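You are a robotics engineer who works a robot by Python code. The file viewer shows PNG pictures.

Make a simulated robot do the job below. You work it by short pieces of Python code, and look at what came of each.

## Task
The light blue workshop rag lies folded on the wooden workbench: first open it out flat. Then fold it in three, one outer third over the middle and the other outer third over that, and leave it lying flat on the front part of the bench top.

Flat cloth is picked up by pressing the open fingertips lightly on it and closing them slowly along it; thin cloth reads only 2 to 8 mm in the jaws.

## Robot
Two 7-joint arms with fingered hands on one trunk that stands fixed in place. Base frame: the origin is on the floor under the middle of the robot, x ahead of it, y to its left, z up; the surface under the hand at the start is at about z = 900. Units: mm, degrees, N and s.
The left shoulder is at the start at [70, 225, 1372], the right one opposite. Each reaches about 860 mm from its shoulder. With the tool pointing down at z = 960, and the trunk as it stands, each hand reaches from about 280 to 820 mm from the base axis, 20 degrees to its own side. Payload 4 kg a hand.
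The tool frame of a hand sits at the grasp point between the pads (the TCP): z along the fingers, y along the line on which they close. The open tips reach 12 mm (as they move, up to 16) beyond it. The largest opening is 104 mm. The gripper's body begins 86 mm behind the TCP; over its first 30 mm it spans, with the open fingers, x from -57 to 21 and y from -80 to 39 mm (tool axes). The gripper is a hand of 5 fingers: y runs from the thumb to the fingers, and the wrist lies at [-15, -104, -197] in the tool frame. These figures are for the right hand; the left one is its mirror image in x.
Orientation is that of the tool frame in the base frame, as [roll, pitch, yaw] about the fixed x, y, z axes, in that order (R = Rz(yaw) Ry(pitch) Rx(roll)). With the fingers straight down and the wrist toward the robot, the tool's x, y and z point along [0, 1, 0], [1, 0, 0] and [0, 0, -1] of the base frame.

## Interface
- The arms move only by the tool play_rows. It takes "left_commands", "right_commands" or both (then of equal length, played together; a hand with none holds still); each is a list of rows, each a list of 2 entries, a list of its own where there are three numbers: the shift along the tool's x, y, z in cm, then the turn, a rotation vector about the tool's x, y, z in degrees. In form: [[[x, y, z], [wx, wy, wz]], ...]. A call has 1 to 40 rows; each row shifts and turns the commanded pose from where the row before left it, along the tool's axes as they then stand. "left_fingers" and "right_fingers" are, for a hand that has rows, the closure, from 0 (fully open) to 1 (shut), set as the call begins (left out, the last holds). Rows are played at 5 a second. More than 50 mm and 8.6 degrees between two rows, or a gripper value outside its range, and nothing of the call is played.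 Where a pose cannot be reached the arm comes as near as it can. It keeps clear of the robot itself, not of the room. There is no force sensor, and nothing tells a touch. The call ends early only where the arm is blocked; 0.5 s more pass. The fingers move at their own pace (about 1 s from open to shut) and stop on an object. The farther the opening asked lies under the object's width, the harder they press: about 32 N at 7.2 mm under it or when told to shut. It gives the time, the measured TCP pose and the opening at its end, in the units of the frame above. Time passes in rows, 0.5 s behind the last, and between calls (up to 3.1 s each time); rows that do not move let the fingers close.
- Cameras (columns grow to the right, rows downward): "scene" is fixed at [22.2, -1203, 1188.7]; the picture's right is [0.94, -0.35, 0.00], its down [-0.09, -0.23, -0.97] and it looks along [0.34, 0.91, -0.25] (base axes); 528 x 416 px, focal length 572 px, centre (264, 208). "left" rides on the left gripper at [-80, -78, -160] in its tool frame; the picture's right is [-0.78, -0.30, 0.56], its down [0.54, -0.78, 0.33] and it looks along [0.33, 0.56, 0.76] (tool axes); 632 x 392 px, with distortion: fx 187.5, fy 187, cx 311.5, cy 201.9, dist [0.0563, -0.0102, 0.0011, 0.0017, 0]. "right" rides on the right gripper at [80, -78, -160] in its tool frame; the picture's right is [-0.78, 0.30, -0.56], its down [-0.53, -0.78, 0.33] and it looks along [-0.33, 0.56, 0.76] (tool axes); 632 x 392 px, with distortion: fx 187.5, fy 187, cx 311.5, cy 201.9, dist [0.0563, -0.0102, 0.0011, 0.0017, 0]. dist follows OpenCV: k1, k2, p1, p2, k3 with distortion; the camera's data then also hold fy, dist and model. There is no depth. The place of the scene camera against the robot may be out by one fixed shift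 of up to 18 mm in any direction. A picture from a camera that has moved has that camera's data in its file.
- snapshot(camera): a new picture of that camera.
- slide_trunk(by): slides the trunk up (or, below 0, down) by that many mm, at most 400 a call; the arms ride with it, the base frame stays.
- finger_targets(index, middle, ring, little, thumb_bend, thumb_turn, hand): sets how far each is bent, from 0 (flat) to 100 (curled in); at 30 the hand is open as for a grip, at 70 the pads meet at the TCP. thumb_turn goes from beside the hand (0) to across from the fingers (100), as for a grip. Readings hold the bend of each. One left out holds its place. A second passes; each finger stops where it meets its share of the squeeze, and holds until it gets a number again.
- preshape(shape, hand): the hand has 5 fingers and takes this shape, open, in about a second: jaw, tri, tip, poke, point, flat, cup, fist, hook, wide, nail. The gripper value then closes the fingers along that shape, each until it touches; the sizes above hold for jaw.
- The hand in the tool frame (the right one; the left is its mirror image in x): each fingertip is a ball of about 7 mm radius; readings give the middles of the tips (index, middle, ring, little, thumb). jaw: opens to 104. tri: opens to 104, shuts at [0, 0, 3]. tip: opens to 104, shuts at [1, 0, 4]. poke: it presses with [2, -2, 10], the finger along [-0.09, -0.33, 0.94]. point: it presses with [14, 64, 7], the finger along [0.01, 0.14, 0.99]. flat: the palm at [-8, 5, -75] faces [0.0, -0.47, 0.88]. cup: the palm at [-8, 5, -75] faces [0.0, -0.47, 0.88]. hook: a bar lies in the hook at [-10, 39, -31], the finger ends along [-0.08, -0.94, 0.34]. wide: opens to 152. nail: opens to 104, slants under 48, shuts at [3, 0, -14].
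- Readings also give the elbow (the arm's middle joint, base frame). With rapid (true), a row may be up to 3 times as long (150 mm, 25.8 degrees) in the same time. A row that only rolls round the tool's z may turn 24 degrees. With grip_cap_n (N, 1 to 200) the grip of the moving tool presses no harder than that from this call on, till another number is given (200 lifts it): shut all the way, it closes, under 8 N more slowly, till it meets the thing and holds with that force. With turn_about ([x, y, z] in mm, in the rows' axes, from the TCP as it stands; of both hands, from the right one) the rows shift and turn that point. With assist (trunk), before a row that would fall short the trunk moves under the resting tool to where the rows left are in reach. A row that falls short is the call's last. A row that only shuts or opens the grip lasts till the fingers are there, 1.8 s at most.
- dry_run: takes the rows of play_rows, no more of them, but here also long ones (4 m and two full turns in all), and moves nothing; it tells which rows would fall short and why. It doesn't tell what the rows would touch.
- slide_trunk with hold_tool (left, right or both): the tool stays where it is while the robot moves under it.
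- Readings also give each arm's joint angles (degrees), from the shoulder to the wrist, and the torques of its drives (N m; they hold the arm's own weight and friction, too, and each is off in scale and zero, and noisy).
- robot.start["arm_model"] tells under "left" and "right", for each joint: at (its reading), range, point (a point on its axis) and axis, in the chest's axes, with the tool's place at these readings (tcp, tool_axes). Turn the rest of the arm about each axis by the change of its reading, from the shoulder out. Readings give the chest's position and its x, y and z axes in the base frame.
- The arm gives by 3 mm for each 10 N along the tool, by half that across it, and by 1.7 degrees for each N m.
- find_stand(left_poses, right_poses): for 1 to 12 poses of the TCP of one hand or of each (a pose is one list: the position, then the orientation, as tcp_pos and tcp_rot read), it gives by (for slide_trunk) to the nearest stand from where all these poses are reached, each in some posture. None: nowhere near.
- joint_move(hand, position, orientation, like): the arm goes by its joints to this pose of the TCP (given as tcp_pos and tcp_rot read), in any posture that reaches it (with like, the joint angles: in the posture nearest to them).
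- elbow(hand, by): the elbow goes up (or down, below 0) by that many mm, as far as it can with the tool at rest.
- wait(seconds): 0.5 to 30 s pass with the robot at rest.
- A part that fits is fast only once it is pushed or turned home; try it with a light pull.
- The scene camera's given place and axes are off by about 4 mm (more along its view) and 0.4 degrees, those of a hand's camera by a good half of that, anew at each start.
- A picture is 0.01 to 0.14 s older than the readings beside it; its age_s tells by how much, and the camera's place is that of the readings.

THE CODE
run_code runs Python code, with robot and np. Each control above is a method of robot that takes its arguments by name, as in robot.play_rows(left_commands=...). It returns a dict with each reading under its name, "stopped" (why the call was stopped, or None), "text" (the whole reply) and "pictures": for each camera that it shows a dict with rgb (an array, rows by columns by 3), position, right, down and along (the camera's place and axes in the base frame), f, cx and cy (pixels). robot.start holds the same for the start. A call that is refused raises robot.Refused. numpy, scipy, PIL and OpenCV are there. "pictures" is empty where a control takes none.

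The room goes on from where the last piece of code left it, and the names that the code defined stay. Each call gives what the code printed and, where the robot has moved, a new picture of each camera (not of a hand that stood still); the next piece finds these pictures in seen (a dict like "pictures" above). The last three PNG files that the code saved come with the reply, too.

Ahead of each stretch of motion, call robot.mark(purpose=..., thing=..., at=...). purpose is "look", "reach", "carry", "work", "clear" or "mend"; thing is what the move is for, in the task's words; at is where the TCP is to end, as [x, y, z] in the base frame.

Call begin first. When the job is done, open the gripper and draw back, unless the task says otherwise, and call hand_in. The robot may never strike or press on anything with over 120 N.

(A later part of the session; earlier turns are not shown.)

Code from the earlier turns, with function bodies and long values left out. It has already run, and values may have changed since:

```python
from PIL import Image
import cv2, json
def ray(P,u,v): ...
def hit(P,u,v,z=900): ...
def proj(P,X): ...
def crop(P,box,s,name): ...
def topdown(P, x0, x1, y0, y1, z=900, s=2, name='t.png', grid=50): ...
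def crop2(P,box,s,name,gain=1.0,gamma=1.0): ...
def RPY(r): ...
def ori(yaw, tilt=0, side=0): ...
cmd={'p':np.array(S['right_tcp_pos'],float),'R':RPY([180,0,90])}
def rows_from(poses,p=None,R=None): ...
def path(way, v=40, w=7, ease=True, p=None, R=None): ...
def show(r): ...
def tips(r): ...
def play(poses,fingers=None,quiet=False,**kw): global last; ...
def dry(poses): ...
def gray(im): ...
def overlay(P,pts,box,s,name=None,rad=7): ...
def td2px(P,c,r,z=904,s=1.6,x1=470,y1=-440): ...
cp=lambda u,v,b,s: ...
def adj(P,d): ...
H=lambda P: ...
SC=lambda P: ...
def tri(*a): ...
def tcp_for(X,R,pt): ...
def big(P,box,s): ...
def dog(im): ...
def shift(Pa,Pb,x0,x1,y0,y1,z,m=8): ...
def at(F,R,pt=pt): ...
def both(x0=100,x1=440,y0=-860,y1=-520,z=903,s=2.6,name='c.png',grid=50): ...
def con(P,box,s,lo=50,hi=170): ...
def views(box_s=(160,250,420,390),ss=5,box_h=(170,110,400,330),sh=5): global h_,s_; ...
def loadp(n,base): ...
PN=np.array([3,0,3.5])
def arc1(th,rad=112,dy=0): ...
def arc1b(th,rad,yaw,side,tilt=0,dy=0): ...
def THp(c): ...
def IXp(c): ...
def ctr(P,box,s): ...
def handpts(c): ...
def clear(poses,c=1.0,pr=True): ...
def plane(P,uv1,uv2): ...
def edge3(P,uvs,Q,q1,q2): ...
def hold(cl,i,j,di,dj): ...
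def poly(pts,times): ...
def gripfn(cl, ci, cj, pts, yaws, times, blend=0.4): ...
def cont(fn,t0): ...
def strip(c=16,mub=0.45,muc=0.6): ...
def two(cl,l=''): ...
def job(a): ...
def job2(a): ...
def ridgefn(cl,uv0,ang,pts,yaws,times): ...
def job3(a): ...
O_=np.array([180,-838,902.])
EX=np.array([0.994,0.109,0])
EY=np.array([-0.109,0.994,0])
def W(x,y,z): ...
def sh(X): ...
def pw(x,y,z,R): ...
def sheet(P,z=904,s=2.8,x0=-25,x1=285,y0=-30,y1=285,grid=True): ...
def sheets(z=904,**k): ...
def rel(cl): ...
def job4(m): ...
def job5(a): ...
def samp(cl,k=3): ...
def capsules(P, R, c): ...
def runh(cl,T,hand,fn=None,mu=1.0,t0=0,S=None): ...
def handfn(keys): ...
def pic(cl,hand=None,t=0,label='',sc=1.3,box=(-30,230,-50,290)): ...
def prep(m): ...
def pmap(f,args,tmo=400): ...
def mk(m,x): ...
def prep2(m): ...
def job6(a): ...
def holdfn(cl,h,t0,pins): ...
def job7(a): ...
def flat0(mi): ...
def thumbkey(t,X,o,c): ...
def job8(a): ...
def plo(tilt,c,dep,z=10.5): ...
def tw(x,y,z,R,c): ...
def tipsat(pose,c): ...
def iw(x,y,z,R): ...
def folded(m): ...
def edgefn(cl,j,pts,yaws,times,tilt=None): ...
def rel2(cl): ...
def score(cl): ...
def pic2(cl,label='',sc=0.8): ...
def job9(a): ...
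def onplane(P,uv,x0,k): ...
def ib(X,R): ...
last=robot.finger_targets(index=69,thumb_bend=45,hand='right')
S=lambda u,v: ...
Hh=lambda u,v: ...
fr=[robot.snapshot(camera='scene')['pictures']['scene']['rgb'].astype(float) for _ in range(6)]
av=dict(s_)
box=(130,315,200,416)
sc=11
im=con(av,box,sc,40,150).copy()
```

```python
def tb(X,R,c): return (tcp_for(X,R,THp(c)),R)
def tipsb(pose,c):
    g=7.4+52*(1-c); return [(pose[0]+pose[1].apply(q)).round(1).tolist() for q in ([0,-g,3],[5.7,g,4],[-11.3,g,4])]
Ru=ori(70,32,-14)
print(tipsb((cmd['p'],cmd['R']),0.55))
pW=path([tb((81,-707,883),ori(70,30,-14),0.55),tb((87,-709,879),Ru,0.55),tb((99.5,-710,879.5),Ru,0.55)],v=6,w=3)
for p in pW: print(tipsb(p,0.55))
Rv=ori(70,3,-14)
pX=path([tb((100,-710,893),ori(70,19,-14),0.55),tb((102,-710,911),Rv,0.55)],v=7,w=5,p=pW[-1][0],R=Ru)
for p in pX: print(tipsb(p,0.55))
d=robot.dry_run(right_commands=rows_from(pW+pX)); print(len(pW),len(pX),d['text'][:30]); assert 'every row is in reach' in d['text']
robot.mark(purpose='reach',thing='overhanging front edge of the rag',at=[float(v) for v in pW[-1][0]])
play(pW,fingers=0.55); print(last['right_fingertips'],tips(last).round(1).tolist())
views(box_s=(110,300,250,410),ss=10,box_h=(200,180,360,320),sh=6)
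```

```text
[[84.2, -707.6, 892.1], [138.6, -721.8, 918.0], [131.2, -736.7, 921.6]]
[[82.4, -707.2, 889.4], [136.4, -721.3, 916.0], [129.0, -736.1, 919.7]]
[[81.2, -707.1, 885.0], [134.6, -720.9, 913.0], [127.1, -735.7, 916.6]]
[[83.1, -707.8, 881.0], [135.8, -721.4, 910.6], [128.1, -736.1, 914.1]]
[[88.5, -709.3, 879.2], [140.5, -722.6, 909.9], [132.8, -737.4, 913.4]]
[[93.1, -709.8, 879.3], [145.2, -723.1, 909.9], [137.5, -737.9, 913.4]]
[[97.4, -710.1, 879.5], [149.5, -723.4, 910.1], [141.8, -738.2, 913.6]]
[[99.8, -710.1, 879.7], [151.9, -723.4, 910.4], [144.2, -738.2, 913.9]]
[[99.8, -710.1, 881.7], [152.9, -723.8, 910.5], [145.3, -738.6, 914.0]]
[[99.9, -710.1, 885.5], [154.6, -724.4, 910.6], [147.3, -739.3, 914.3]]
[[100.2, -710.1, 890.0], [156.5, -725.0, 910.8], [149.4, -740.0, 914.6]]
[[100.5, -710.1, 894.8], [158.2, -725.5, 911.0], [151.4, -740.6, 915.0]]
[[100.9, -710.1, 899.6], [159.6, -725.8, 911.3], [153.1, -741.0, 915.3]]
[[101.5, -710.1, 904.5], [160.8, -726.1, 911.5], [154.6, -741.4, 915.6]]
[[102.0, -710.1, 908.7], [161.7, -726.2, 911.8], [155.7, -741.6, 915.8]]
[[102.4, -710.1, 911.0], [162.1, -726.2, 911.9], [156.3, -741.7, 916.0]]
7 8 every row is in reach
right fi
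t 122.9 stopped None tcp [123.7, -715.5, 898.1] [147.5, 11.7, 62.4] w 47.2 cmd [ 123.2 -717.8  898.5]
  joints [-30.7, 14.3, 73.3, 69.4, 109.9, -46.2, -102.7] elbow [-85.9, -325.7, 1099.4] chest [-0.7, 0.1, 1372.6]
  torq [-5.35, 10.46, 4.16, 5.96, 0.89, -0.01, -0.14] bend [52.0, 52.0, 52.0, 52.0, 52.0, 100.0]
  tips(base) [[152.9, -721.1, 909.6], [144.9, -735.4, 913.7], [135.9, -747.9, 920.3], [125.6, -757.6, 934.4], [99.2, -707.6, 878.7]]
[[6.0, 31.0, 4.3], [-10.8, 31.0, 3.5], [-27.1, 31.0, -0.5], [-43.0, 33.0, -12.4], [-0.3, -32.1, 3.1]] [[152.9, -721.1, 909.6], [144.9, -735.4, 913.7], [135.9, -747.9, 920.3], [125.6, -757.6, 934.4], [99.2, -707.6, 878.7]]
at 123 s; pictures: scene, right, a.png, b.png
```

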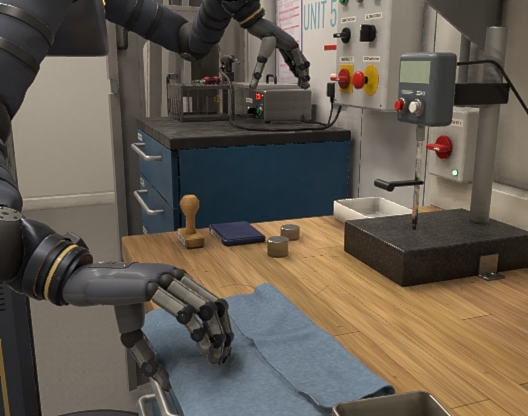

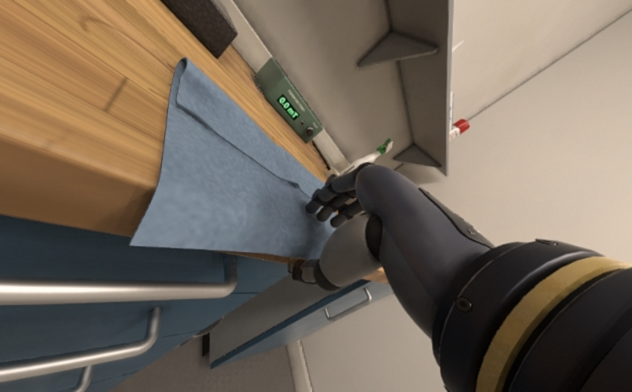

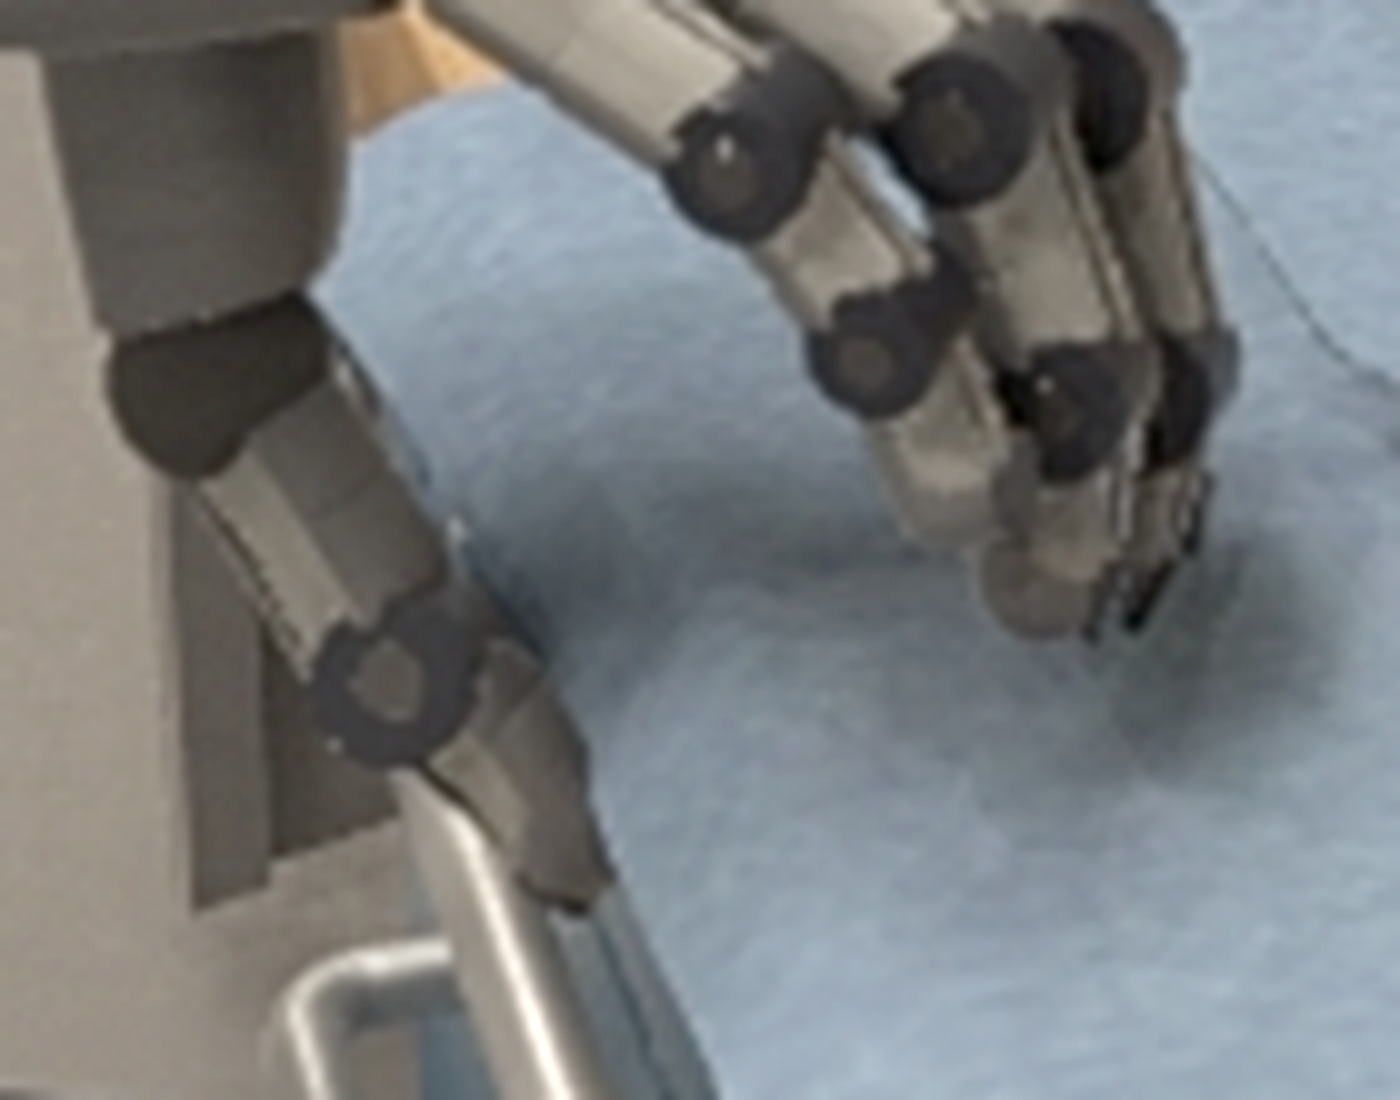

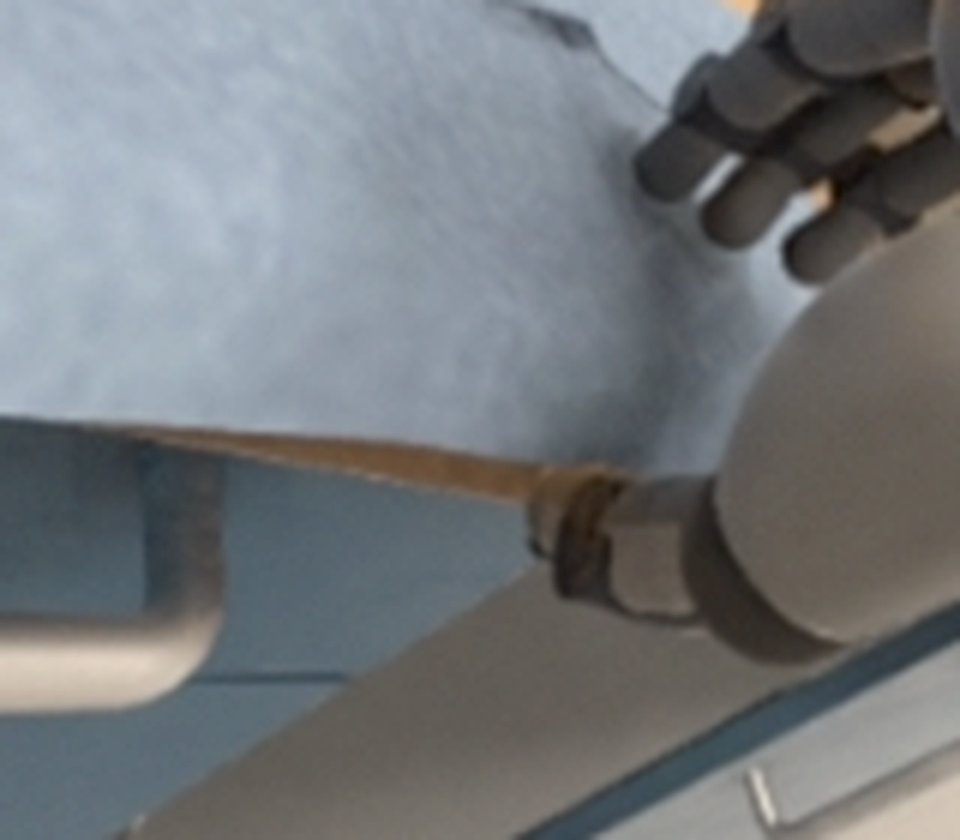

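```python
Rv=ori(70,4,-14)
pX=path([tb((97,-710,887),ori(70,25,-14),0.55),tb((96,-710,895),ori(70,18,-14),0.55),tb((98,-710,904),ori(70,10,-14),0.55),tb((103,-710,911),Rv,0.55)],v=7,w=5)
print([tipsb(p,0.55)[1][2] for p in pX])
d=robot.dry_run(right_commands=rows_from(pX)); print(len(pX),d['text'][:30]); assert 'every row is in reach' in d['text']
play(pX); print(tips(last).round(1).tolist())
views(box_s=(110,300,250,410),ss=10,box_h=(200,180,360,320),sh=6)
```

```text
[910.5, 910.9, 911.4, 911.9, 912.2, 912.5, 912.8, 913.0]
8 every row is in reach
right fi
t 124.8 stopped None tcp [132.0, -717.6, 914.7] [175.9, 14.0, 68.7] w 47.2 cmd [ 132.3 -719.9  916.1]
  joints [-50.9, 29.4, 55.4, 84.4, 74.6, -35.4, -46.2] elbow [-139.6, -401.5, 1185.4] chest [0.2, 0.1, 1372.6]
  torq [-6.04, 9.07, 6.31, 3.89, 0.29, 0.61, -0.18] bend [52.0, 52.0, 52.0, 52.0, 52.0, 100.0]
  tips(base) [[163.0, -724.0, 911.2], [157.1, -739.0, 916.1], [151.5, -752.7, 923.9], [148.0, -764.8, 939.4], [101.8, -707.5, 909.5]]
[[163.0, -724.0, 911.2], [157.1, -739.0, 916.1], [151.5, -752.7, 923.9], [148.0, -764.8, 939.4], [101.8, -707.5, 909.5]]
at 125 s; pictures: scene, right, a.png, b.png
```

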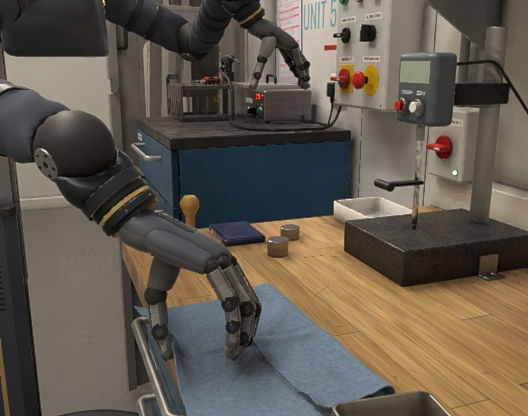

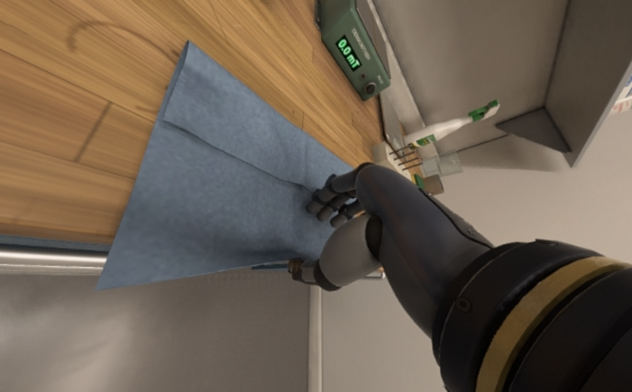

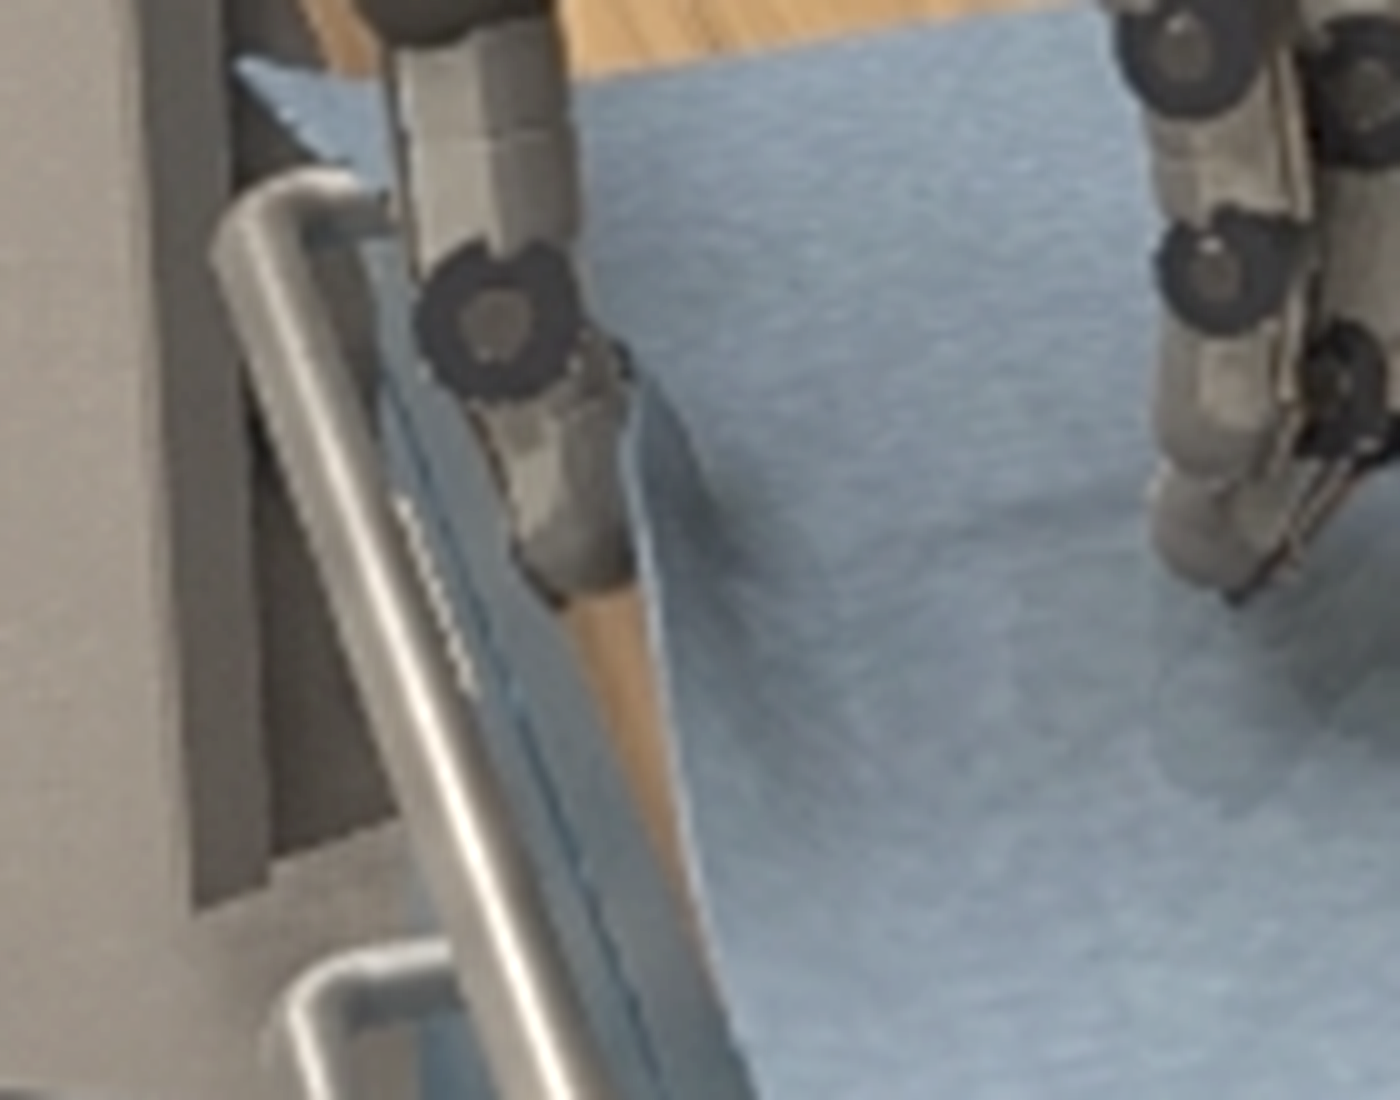

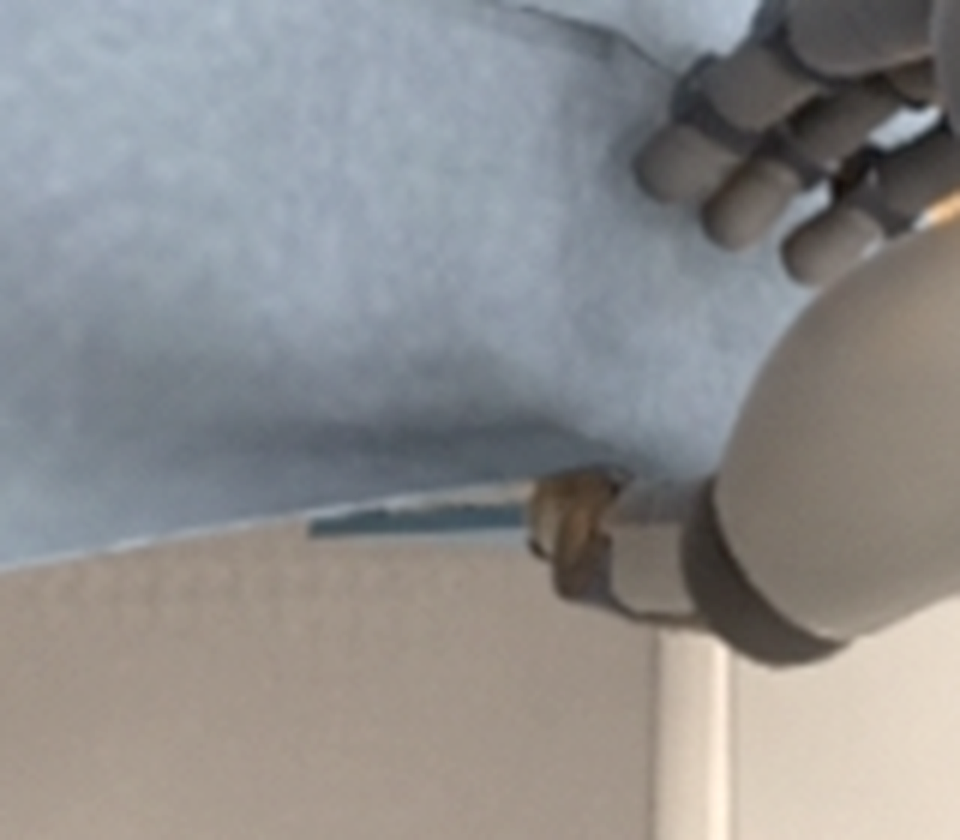

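```python
w1=tb((104,-710,913),Rv,0.78); w0=(cmd['p'].copy(),Rv)
play([(0.45*w0[0]+0.55*w1[0]+[0,0,0.7],Rv),w1],fingers=0.78,quiet=True); print(tips(last).round(1).tolist(),last['right_grip_width'])
w2=tb((107,-710.5,913.5),Rv,1.0)
play([(0.4*w1[0]+0.6*w2[0],Rv),w2,w2],fingers=1.0); print(last['right_fingertips'],tips(last).round(1).tolist())
views(box_s=(110,290,250,400),ss=10,box_h=(200,180,360,320),sh=6)
```

```text
[[141.0, -714.1, 913.5], [135.6, -729.3, 917.6], [128.9, -743.4, 924.1], [124.1, -754.7, 939.8], [110.2, -707.3, 914.4]] 26.5
t 126.8 stopped None tcp [115.0, -710.0, 916.1] [175.8, 14.0, 68.8] w 4.9 cmd [ 114.4 -712.4  916.9]
  joints [-51.8, 26.5, 57.3, 86.0, 75.8, -36.4, -49.0] elbow [-145.5, -386.9, 1185.8] chest [0.0, 0.2, 1372.2]
  torq [-6.42, 9.53, 6.57, 3.79, 0.34, 0.63, -0.16] bend [68.0, 70.0, 71.0, 71.0, 68.0, 100.0]
  tips(base) [[127.1, -709.3, 912.7], [118.5, -723.6, 915.3], [107.5, -735.7, 922.6], [104.1, -747.3, 938.4], [105.7, -707.0, 912.7]]
[[5.7, 10.9, 2.9], [-10.9, 7.9, 4.1], [-27.4, 2.3, 0.3], [-43.0, 4.2, -12.0], [0.3, -10.0, 2.7]] [[127.1, -709.3, 912.7], [118.5, -723.6, 915.3], [107.5, -735.7, 922.6], [104.1, -747.3, 938.4], [105.7, -707.0, 912.7]]
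at 127 s; pictures: scene, right, a.png, b.png
```

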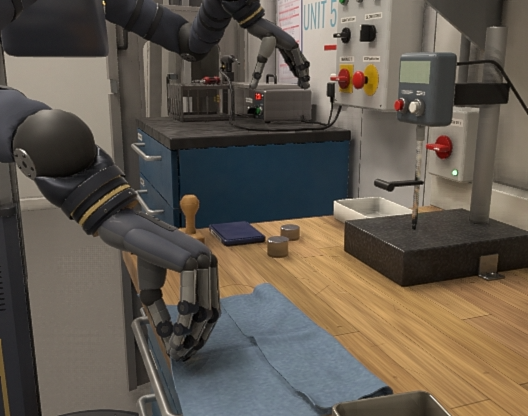

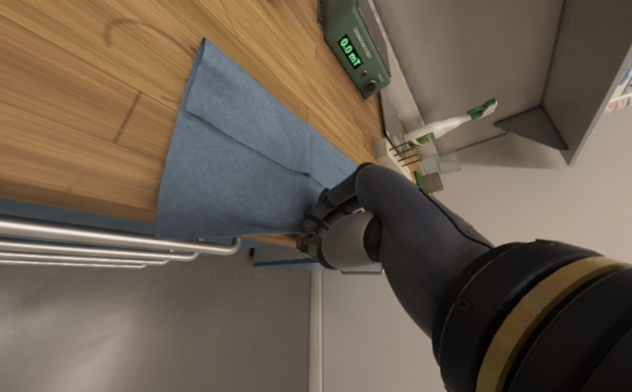

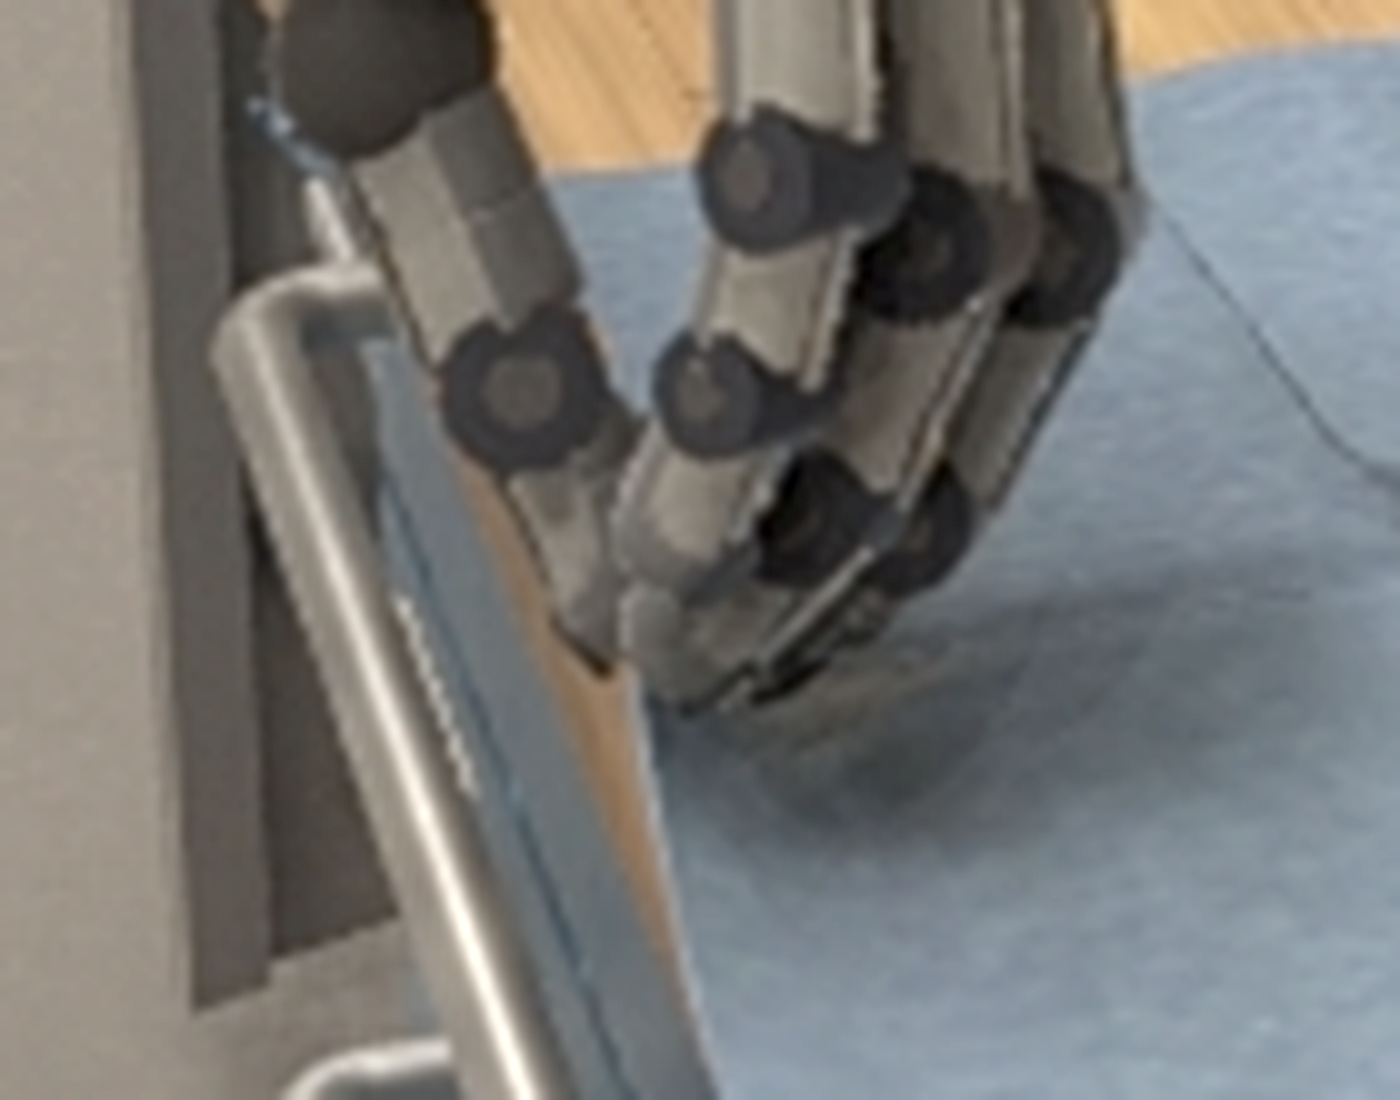

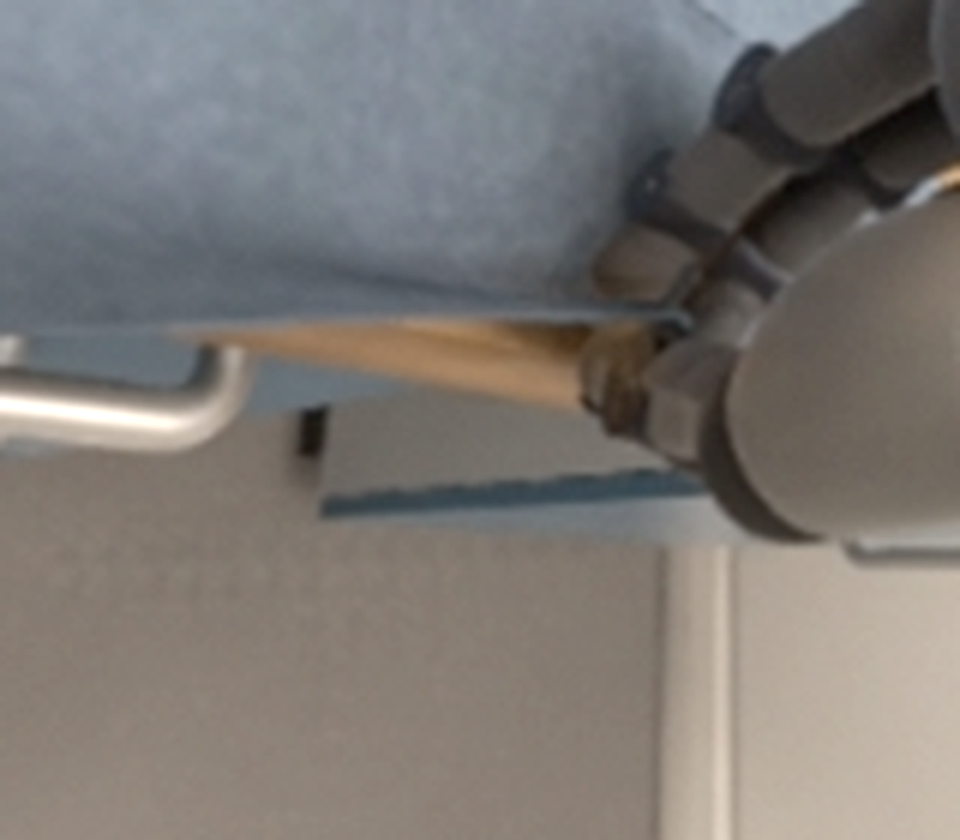

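```python
O_old,EX_old,EY_old=O_.copy(),EX.copy(),EY.copy()
a_=np.radians(2.2); O_=np.array([97.,-838.5,902]); EX=np.array([np.cos(a_),np.sin(a_),0]); EY=np.array([-np.sin(a_),np.cos(a_),0])
views(box_s=(110,270,410,416),ss=6); sheets(903)
print([sh(t).tolist() for t in tips(last)])
```

```text
[[35.1, 127.9, 10.7], [25.9, 114.0, 13.3], [14.5, 102.4, 20.6], [10.6, 90.8, 36.4], [13.7, 131.1, 10.7]]
at 128 s; pictures: a.png, b.png, c.png
```

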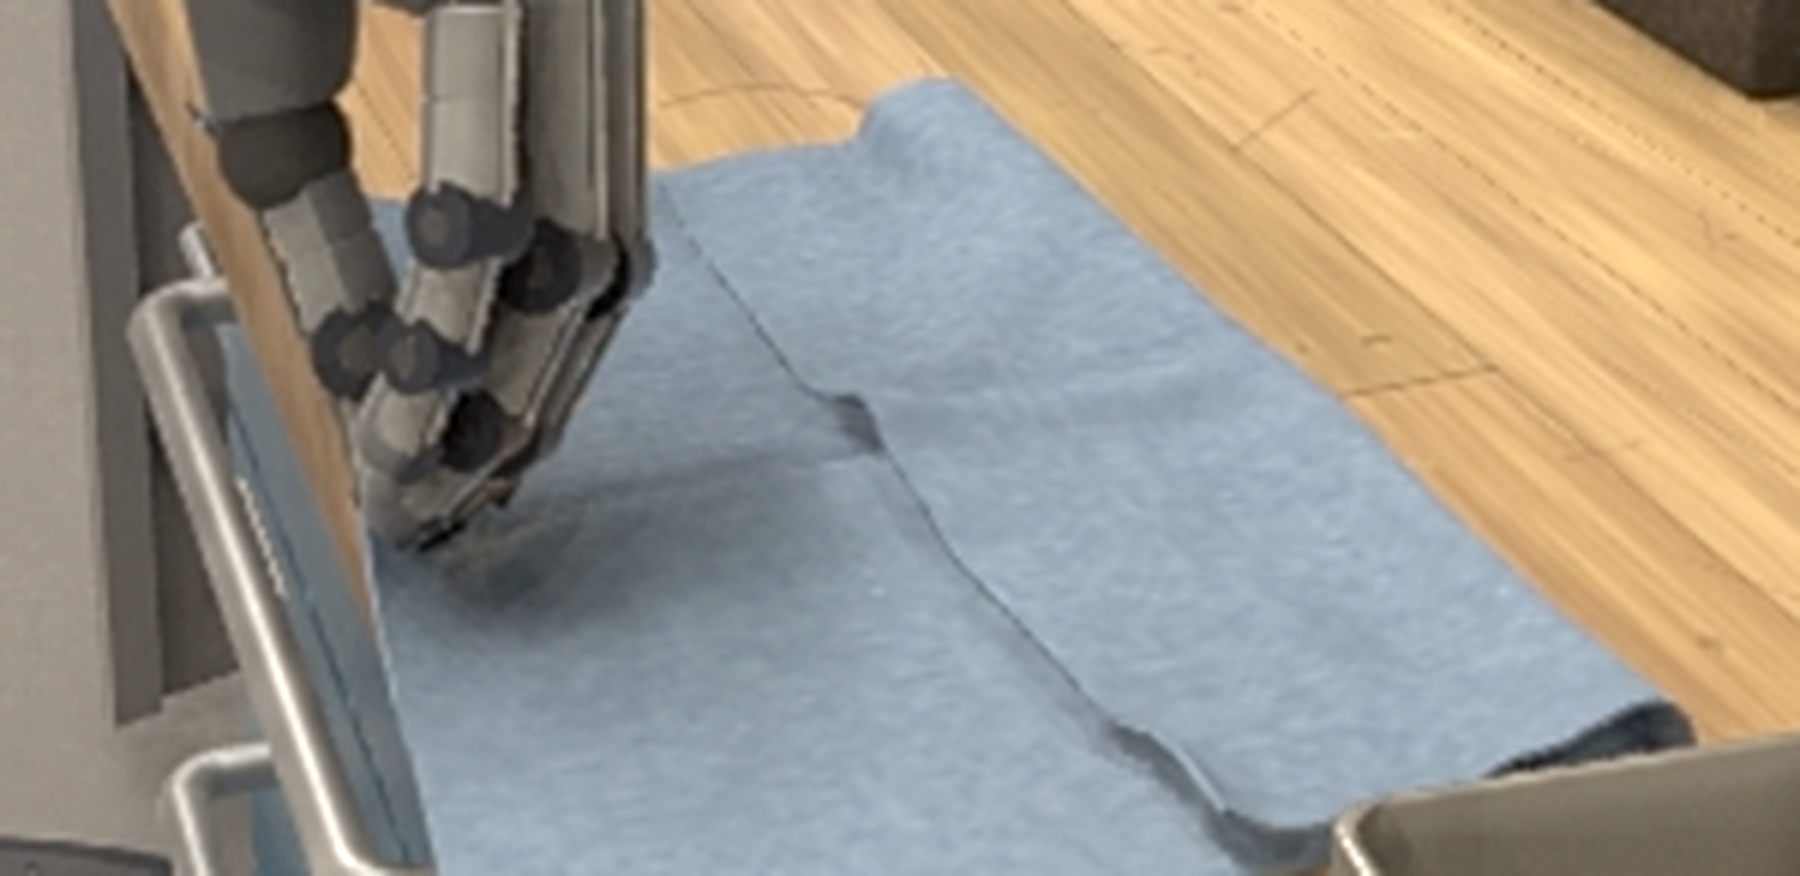

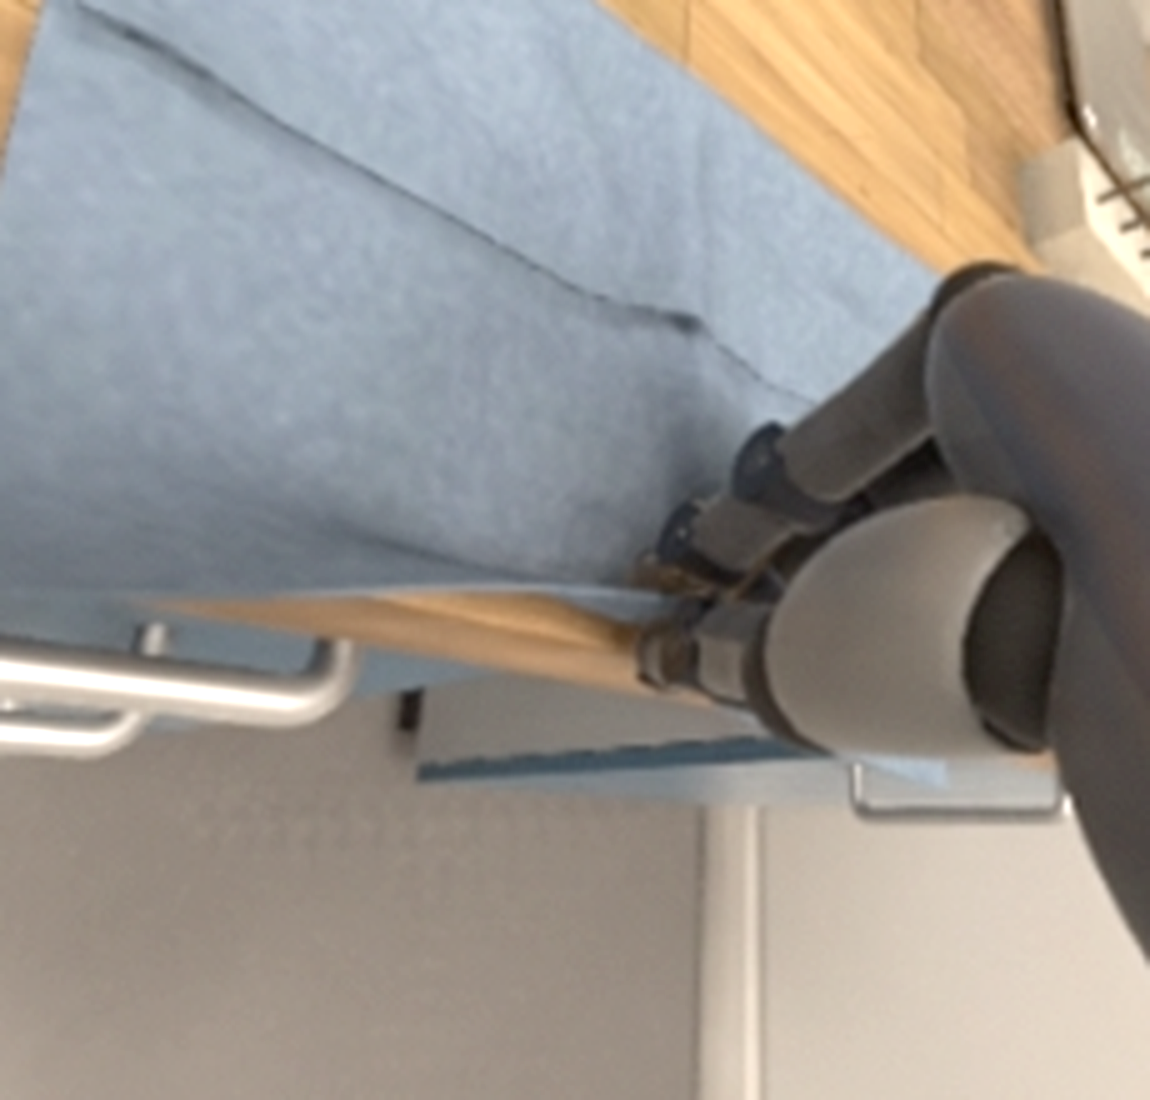

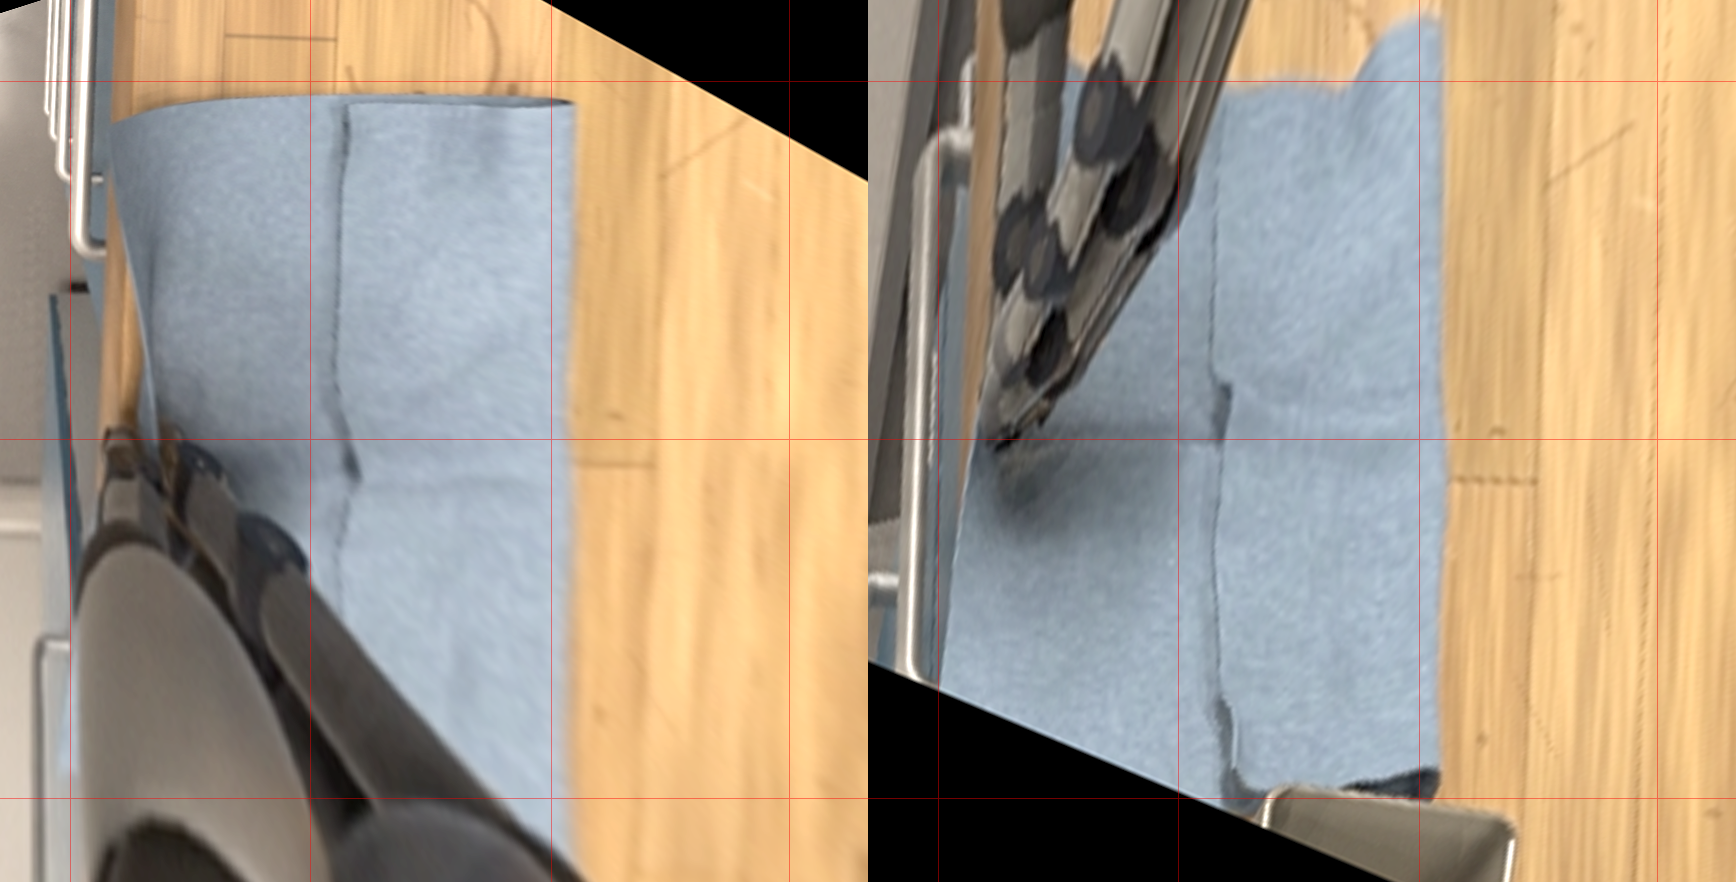

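```python
print(sh(cmd['p']+cmd['R'].apply(PN)))
pY=path([pw(36,127,19,ori(79,2,-14)),pw(56,126.5,26,ori(89,0,-14)),pw(88,126,28,ori(93,-2,-14))],v=11,w=5)
pZ=path([pw(122,126,30,ori(93,-2,-14)),pw(157,126,25,ori(93,-4,-14))],v=12,w=5,p=pY[-1][0],R=pY[-1][1])
d=robot.dry_run(right_commands=rows_from(pY+pZ)); print(len(pY),len(pZ),d['text'][:30]); assert 'every row is in reach' in d['text']; assert clear(pY+pZ,0.7)>15
robot.mark(purpose='work',thing='second outer third of the rag',at=[float(v) for v in pZ[-1][0]])
last=robot.finger_targets(ring=57,little=57,hand='right'); print(last['right_fingertips'],last['right_grip_width'])
play(pY); print([sh(t).tolist() for t in tips(last)])
views(box_s=(150,260,420,416),ss=6,box_h=(120,30,400,350),sh=3); sheets(903)
```

```text
[ 23.2 127.1  10.8]
9 8 every row is in reach
right fi
{}
[[7.6, 5.1, 4.6], [-12.1, 1.3, 5.3], [-27.0, 7.9, 0.2], [-43.2, 8.0, -11.9], [0.0, -5.8, 3.8]] 0.0
t 131.9 stopped None tcp [180.9, -708.6, 934.2] [-177.9, 14.2, 93.3] w 0.0 cmd [ 180.3 -711.3  934.1]
  joints [-47.1, 37.8, 55.2, 80.5, 83.4, -50.7, -67.3] elbow [-107.5, -442.4, 1192.1] chest [0.0, 0.3, 1372.5]
  torq [-3.96, 10.77, 6.9, 3.62, 0.6, 0.51, -0.21] bend [67.0, 71.0, 56.0, 56.0, 70.0, 100.0]
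  tips(base) [[184.9, -703.6, 927.9], [182.8, -721.6, 932.0], [208.7, -733.9, 940.1], [211.8, -746.0, 955.4], [175.0, -709.8, 930.7]]
[[93.1, 131.5, 25.9], [90.2, 113.6, 30.0], [115.6, 100.2, 38.1], [118.3, 88.0, 53.4], [82.9, 125.6, 28.7]]
at 132 s; pictures: scene, right, a.png, b.png, c.png
```

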